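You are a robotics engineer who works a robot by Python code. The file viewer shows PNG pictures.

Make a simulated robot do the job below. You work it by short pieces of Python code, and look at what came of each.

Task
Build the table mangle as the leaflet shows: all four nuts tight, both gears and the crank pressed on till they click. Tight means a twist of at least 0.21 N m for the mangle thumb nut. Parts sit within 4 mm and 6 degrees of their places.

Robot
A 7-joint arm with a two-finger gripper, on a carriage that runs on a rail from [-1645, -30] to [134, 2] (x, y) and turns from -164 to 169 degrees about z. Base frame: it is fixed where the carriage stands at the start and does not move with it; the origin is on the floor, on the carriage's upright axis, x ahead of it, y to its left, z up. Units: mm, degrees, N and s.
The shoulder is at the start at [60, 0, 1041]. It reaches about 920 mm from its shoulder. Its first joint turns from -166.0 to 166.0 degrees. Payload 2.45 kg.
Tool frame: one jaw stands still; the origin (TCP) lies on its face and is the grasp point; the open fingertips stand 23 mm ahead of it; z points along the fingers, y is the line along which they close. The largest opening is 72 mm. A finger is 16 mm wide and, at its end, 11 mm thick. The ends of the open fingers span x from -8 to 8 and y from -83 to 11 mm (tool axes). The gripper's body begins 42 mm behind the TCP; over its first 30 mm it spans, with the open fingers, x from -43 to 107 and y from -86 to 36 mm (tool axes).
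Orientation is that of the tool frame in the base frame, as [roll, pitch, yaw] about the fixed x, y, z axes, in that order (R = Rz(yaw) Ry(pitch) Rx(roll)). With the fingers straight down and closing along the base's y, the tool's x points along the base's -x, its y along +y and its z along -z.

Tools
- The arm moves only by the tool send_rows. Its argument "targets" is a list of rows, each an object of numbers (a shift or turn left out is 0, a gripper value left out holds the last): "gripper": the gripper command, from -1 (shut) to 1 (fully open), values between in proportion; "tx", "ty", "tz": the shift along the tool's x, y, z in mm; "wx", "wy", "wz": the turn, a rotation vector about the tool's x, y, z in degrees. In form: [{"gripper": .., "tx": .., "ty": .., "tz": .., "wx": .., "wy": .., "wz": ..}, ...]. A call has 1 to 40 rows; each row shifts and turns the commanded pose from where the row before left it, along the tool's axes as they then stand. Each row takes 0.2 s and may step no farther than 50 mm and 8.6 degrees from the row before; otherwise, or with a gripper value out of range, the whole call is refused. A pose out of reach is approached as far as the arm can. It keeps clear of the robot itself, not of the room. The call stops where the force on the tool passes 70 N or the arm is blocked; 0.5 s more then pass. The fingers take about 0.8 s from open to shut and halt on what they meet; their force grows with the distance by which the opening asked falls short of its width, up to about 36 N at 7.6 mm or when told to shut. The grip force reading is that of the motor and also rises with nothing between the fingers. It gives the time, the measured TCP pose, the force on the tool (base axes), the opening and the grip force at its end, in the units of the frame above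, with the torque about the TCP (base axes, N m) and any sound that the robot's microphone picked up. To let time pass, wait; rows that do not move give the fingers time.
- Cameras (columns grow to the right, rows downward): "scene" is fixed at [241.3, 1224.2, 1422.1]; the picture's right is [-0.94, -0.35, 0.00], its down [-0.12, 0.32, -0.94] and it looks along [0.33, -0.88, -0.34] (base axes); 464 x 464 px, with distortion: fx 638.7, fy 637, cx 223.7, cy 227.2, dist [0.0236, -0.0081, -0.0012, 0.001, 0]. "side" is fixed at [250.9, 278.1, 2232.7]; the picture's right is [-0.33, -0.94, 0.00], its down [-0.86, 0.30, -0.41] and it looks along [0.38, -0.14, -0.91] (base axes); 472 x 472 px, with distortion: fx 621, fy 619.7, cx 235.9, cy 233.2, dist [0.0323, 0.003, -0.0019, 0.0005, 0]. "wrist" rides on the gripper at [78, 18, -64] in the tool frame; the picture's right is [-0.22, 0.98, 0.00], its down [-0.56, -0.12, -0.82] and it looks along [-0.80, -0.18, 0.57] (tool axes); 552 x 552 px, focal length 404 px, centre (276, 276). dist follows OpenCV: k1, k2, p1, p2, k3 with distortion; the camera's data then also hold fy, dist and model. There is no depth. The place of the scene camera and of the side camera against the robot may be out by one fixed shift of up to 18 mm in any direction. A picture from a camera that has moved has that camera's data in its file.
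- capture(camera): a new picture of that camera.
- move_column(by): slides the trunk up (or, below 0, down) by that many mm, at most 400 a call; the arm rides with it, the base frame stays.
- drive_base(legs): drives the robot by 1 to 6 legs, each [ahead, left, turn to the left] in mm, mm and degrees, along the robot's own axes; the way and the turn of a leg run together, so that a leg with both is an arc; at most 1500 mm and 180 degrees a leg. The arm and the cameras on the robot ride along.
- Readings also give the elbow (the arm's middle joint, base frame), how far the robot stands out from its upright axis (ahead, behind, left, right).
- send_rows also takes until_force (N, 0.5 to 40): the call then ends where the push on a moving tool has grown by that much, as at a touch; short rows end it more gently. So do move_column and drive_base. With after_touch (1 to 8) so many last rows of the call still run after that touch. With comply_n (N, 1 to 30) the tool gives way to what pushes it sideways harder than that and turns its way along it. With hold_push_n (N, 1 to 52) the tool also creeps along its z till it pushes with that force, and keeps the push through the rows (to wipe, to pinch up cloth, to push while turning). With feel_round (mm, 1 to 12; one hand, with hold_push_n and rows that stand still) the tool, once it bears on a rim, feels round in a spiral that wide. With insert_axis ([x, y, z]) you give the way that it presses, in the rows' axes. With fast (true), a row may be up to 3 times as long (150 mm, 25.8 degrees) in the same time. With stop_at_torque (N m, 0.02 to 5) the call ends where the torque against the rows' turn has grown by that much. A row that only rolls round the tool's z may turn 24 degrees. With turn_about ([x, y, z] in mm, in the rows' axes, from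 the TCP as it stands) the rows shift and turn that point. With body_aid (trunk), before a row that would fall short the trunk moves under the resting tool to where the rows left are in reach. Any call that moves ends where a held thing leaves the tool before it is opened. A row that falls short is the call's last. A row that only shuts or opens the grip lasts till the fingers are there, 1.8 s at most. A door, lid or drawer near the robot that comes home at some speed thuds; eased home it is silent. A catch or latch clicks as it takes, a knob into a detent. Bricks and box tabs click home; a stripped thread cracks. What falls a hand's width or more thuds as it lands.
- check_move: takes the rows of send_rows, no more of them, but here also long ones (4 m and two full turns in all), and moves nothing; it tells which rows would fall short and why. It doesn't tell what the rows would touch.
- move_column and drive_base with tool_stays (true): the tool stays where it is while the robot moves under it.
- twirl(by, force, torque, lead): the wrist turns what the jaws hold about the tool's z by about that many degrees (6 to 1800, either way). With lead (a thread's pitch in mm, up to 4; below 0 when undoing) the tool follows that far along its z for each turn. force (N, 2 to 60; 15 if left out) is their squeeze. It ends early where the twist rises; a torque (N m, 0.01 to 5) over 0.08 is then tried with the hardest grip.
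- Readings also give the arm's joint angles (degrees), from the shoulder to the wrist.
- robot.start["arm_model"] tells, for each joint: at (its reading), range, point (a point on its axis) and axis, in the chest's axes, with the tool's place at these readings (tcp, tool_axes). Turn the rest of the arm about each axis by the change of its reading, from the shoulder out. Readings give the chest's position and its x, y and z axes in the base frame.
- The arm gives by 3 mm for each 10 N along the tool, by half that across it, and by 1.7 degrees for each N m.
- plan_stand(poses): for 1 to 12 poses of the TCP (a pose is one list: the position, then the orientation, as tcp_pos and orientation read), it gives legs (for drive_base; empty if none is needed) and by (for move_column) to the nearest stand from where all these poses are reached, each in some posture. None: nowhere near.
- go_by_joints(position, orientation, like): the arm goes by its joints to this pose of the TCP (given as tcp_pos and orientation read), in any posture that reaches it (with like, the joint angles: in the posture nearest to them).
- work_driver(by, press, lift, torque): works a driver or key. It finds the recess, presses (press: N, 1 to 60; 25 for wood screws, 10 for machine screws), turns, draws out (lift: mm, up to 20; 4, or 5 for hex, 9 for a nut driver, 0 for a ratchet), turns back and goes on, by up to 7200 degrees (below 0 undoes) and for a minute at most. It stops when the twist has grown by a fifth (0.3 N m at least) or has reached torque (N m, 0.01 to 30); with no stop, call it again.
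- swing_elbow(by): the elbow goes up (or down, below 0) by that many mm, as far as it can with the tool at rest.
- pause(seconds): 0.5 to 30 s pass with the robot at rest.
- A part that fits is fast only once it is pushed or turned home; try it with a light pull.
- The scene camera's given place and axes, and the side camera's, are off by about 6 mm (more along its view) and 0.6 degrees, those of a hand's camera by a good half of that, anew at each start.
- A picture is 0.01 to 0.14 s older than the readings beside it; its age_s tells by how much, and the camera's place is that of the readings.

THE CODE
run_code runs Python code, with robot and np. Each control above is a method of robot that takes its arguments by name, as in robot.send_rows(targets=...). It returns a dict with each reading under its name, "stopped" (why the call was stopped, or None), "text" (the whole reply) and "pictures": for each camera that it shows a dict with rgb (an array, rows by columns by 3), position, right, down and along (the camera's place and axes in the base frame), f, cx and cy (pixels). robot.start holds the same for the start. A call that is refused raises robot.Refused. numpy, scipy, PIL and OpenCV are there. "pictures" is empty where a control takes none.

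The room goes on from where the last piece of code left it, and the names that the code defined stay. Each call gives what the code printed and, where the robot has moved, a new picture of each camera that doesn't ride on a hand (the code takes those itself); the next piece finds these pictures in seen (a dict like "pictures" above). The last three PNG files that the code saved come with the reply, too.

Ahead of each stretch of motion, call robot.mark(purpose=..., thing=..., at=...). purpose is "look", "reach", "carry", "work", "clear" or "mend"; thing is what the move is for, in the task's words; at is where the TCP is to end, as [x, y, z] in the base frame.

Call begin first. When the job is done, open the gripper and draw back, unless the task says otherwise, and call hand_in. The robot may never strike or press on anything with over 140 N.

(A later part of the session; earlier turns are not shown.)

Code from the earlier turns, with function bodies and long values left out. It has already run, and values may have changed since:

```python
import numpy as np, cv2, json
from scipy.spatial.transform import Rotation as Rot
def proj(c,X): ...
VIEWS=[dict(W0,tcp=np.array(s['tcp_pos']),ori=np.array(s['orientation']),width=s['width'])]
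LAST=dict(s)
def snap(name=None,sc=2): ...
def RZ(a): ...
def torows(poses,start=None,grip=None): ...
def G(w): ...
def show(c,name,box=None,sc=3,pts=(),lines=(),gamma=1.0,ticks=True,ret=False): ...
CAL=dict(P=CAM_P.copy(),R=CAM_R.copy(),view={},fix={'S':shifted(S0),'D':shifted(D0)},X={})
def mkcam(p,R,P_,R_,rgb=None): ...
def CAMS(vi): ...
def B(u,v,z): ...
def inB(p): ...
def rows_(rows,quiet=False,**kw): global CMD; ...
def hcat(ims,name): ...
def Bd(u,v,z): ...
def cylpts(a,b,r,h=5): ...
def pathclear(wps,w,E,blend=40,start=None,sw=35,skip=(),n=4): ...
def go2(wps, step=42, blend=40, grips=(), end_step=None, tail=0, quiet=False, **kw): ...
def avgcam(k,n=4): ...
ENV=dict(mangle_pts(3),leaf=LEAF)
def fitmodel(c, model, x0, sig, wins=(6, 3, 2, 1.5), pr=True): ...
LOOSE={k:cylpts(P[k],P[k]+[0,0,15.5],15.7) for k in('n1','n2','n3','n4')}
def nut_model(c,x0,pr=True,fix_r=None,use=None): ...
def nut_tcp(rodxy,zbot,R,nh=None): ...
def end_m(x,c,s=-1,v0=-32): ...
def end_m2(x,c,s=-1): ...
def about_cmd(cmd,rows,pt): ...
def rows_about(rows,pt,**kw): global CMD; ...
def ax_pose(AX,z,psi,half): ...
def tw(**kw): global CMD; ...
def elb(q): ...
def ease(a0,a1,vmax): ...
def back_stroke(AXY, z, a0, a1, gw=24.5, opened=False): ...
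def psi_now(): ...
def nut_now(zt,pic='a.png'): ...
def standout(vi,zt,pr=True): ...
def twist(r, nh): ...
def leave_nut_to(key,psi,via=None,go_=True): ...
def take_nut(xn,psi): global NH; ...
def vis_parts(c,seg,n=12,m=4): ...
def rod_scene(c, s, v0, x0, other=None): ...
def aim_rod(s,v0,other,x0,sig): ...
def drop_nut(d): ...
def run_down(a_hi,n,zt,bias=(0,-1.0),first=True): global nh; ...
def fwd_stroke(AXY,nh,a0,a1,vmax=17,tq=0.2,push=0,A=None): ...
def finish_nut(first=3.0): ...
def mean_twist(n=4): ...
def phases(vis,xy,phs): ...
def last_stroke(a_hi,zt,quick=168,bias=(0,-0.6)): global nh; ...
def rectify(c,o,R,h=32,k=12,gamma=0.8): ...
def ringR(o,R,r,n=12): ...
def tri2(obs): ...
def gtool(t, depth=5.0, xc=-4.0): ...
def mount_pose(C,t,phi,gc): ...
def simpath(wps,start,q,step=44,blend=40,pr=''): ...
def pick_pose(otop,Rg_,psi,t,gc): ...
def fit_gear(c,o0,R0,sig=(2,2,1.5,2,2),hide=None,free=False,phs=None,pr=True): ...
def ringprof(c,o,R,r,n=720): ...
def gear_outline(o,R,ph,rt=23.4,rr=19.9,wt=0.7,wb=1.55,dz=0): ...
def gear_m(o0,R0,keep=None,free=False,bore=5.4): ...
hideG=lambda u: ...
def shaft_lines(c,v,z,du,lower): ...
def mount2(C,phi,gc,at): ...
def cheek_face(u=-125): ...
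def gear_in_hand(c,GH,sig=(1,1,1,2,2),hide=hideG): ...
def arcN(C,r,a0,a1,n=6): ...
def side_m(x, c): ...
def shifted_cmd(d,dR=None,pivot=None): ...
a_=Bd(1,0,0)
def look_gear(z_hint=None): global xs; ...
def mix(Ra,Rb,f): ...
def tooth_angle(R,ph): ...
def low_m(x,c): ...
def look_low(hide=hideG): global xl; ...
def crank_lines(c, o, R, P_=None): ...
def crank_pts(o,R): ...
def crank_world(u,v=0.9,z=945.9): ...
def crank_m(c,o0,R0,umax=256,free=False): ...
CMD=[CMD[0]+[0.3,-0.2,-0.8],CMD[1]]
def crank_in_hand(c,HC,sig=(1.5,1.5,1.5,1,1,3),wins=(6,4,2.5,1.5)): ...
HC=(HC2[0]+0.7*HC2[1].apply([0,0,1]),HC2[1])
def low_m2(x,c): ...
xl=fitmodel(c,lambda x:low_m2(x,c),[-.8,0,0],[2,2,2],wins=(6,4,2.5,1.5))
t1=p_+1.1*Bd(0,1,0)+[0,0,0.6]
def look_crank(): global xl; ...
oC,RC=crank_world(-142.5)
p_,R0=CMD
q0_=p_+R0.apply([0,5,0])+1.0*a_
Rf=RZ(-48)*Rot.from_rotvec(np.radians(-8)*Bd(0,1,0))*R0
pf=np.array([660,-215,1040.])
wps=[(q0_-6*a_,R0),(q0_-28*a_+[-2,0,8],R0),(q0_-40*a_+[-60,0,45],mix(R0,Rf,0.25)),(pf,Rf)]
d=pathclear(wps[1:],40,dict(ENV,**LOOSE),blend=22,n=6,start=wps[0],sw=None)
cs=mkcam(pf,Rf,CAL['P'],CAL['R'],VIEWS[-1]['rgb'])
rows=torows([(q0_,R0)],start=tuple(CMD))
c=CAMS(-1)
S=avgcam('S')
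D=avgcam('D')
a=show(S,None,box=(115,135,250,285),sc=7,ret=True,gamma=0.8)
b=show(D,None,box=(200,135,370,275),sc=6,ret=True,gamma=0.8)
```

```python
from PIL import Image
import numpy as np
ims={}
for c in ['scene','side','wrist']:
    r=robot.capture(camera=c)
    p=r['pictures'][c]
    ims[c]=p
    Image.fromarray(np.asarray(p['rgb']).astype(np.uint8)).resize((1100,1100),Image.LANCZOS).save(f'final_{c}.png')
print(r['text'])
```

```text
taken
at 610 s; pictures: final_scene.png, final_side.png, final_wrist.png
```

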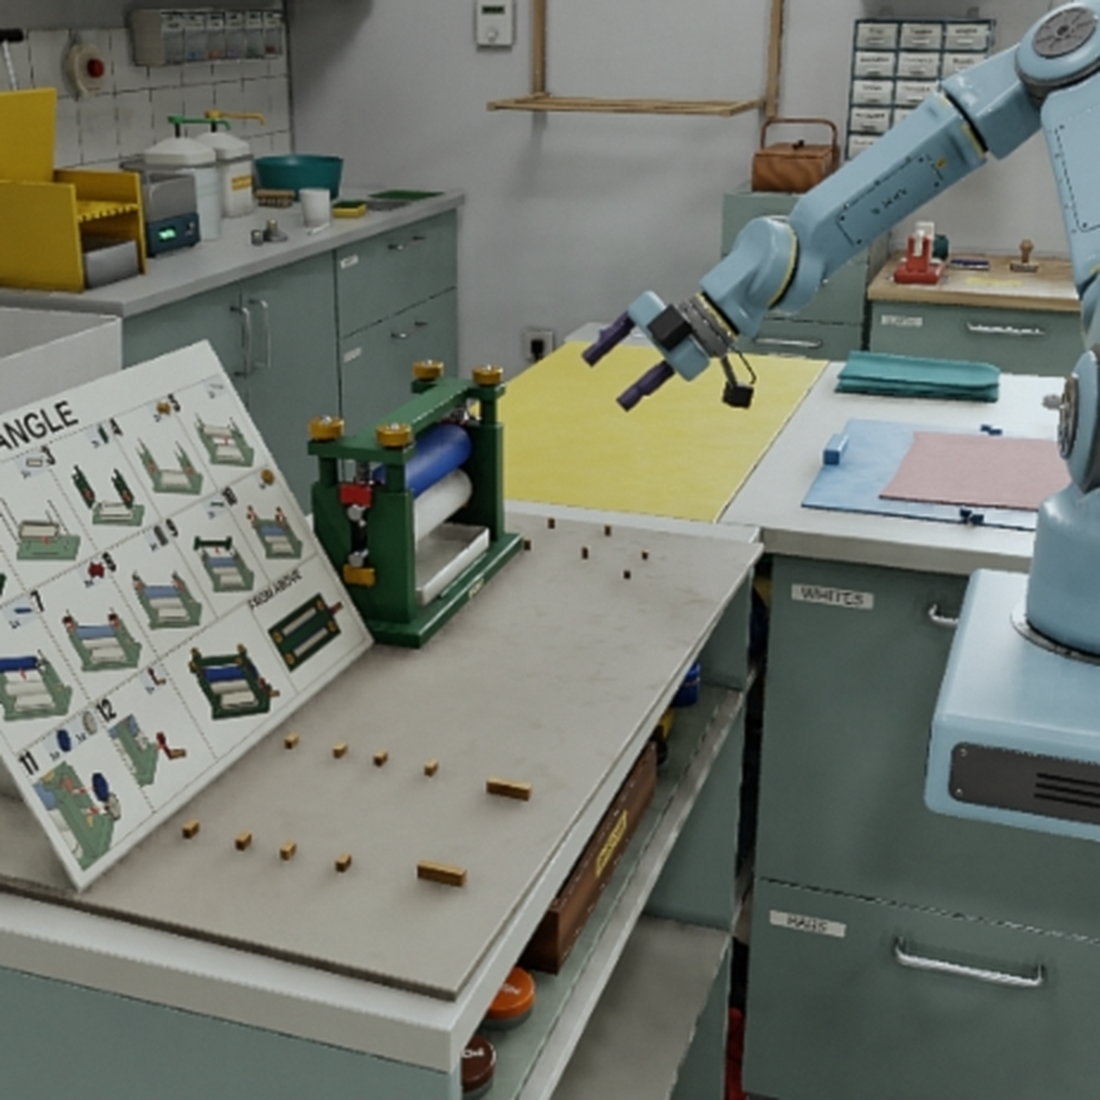

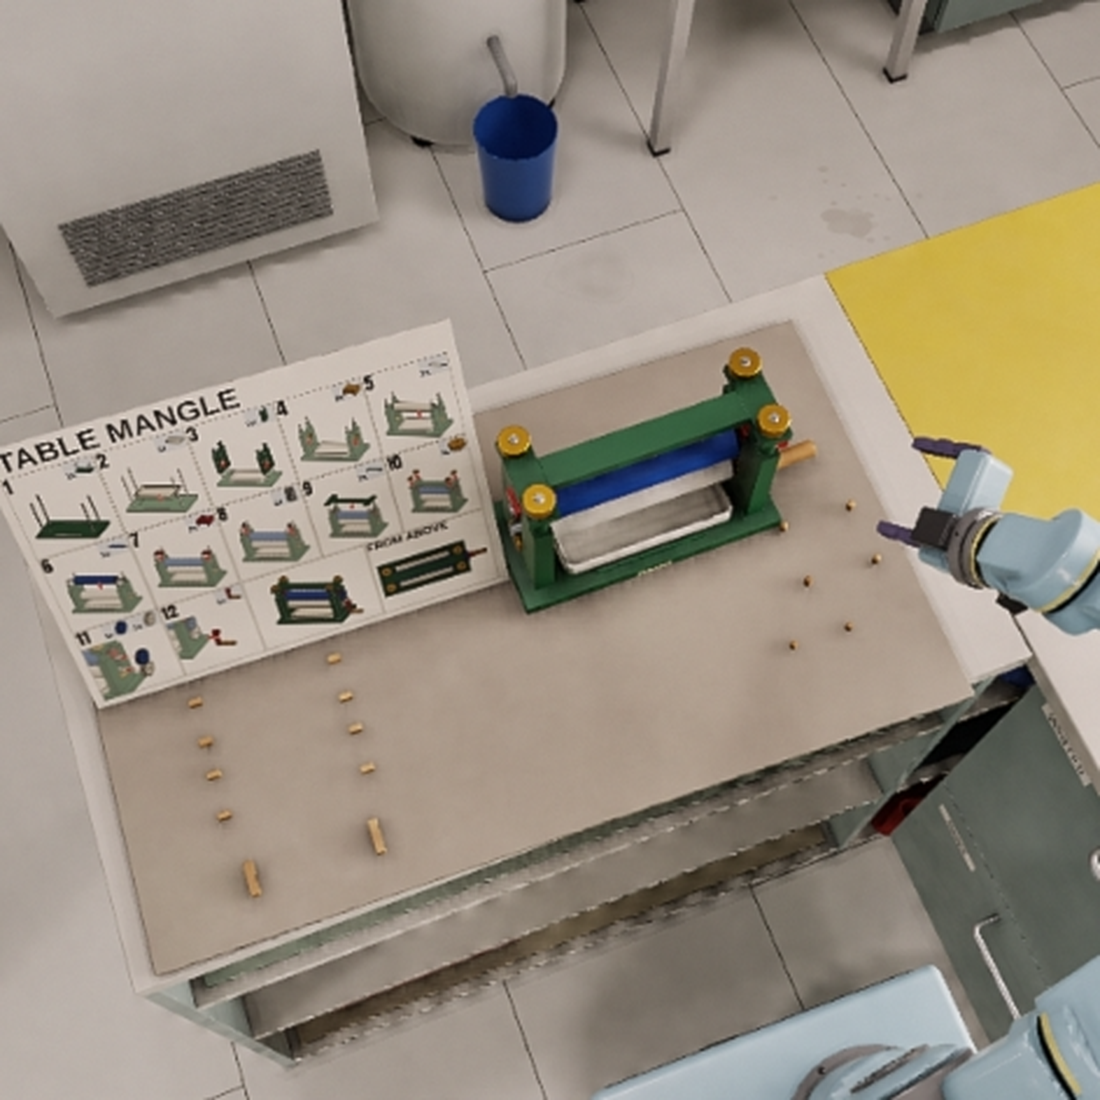

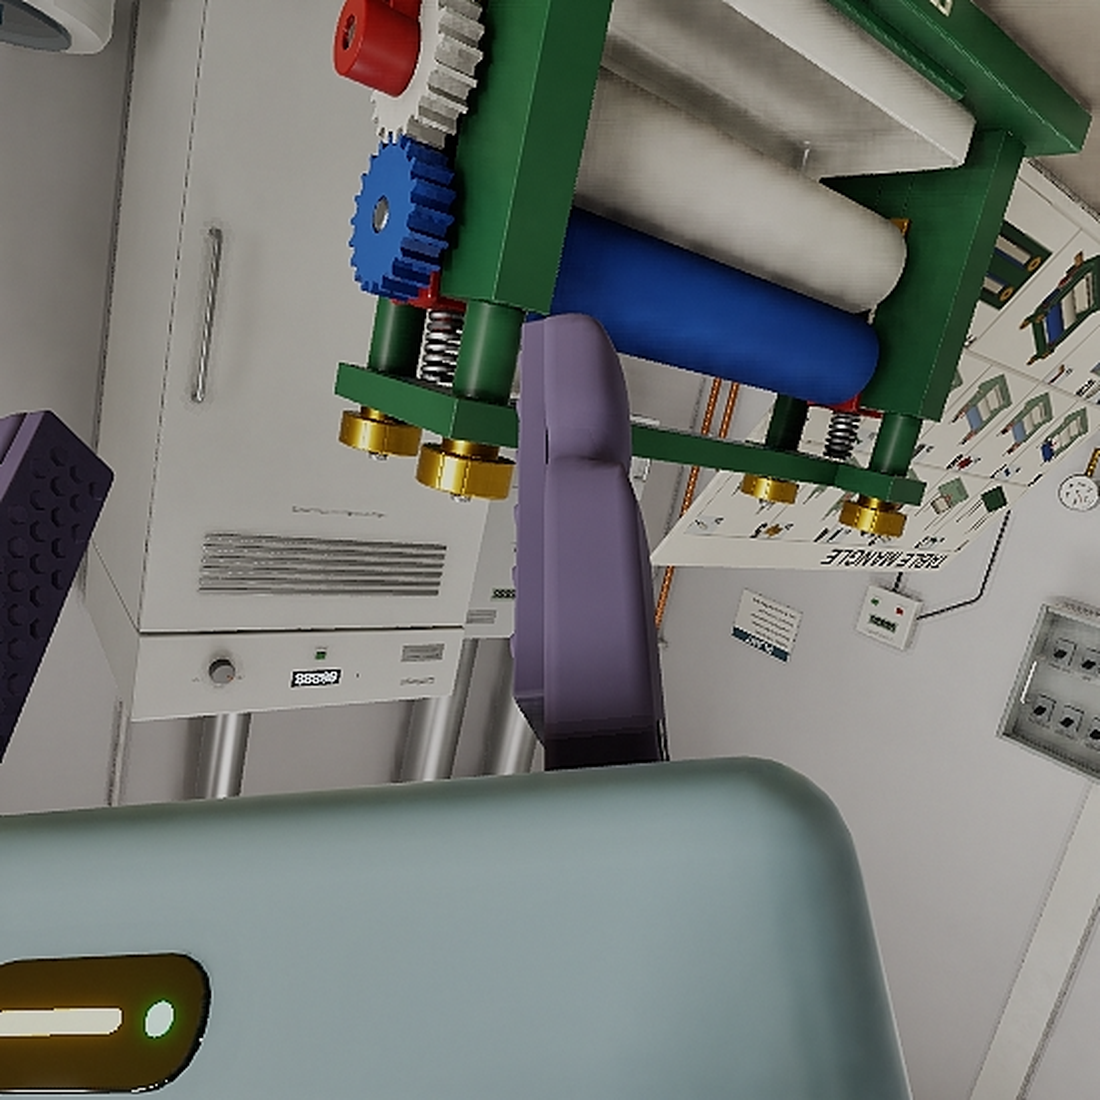

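```python
def avg(c,n=6):
    return np.mean([np.asarray(robot.capture(camera=c)['pictures'][c]['rgb']).astype(float) for _ in range(n)],0)
w=avg('wrist'); s=avg('scene')
def crop(a,x0,y0,x1,y1,k,g=0.75):
    b=(255*(a[y0:y1,x0:x1]/255)**g).astype(np.uint8)
    return Image.fromarray(b).resize(((x1-x0)*k,(y1-y0)*k),Image.LANCZOS)
crop(w,350,170,480,280,8).rotate(180).save('z_left.png')
crop(w,155,0,295,260,4).rotate(180).save('z_right.png')
crop(s,120,145,230,280,8).save('z_scene.png')
```

```text
at 610 s; pictures: z_left.png, z_right.png, z_scene.png
```

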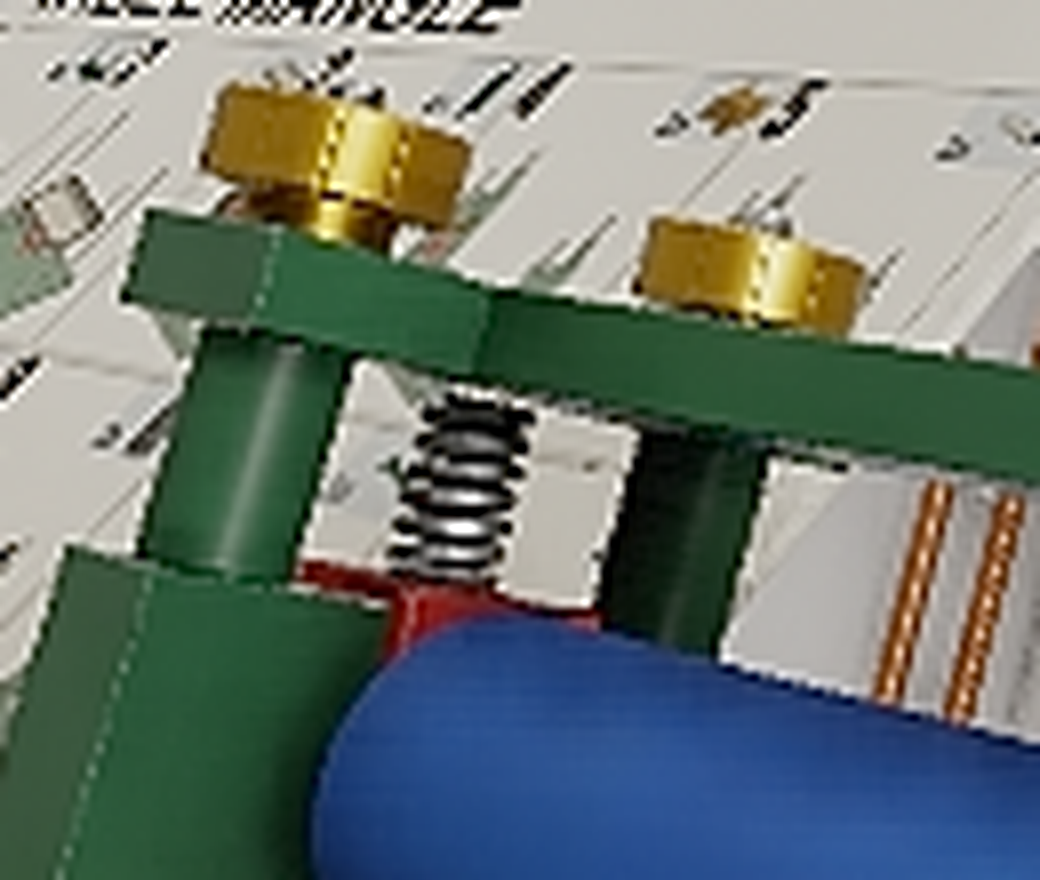

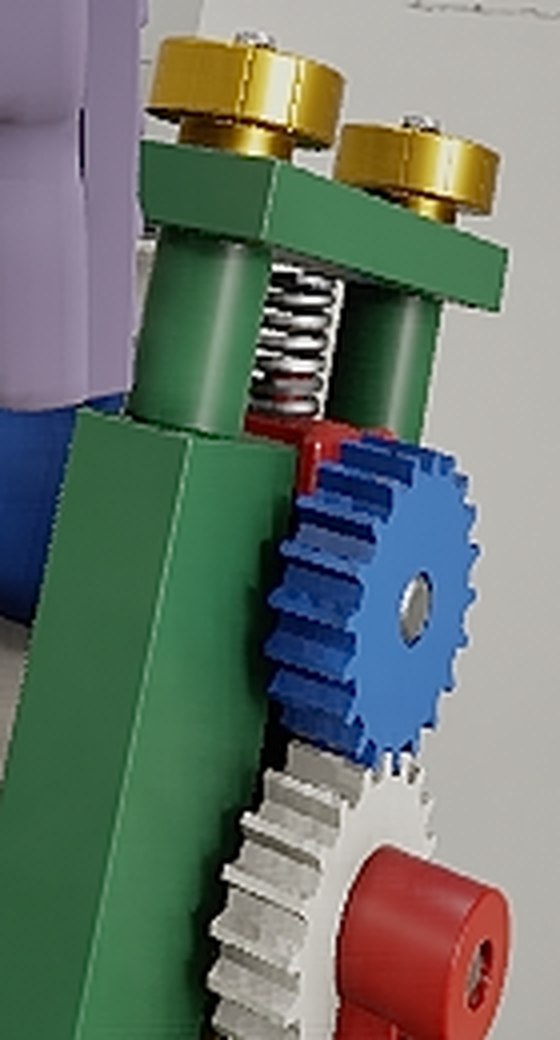

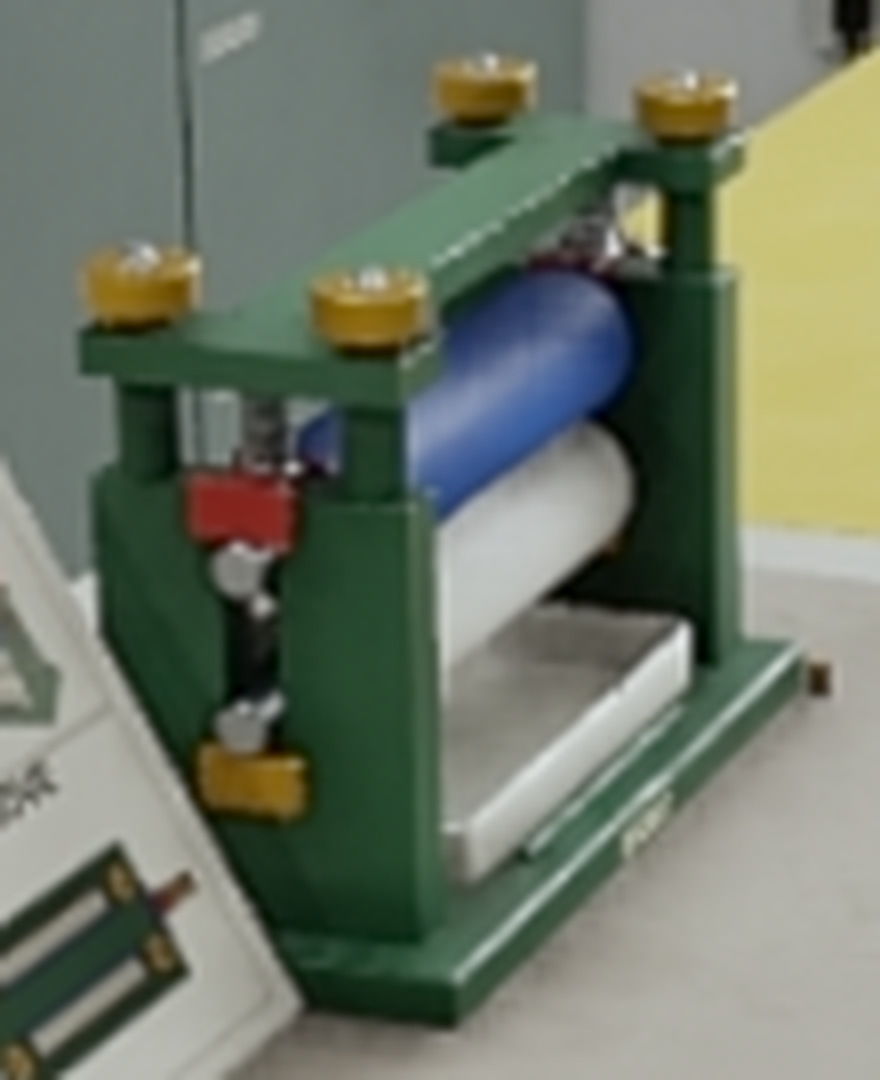

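Request:
hand_in()

```text
Handed in.
```

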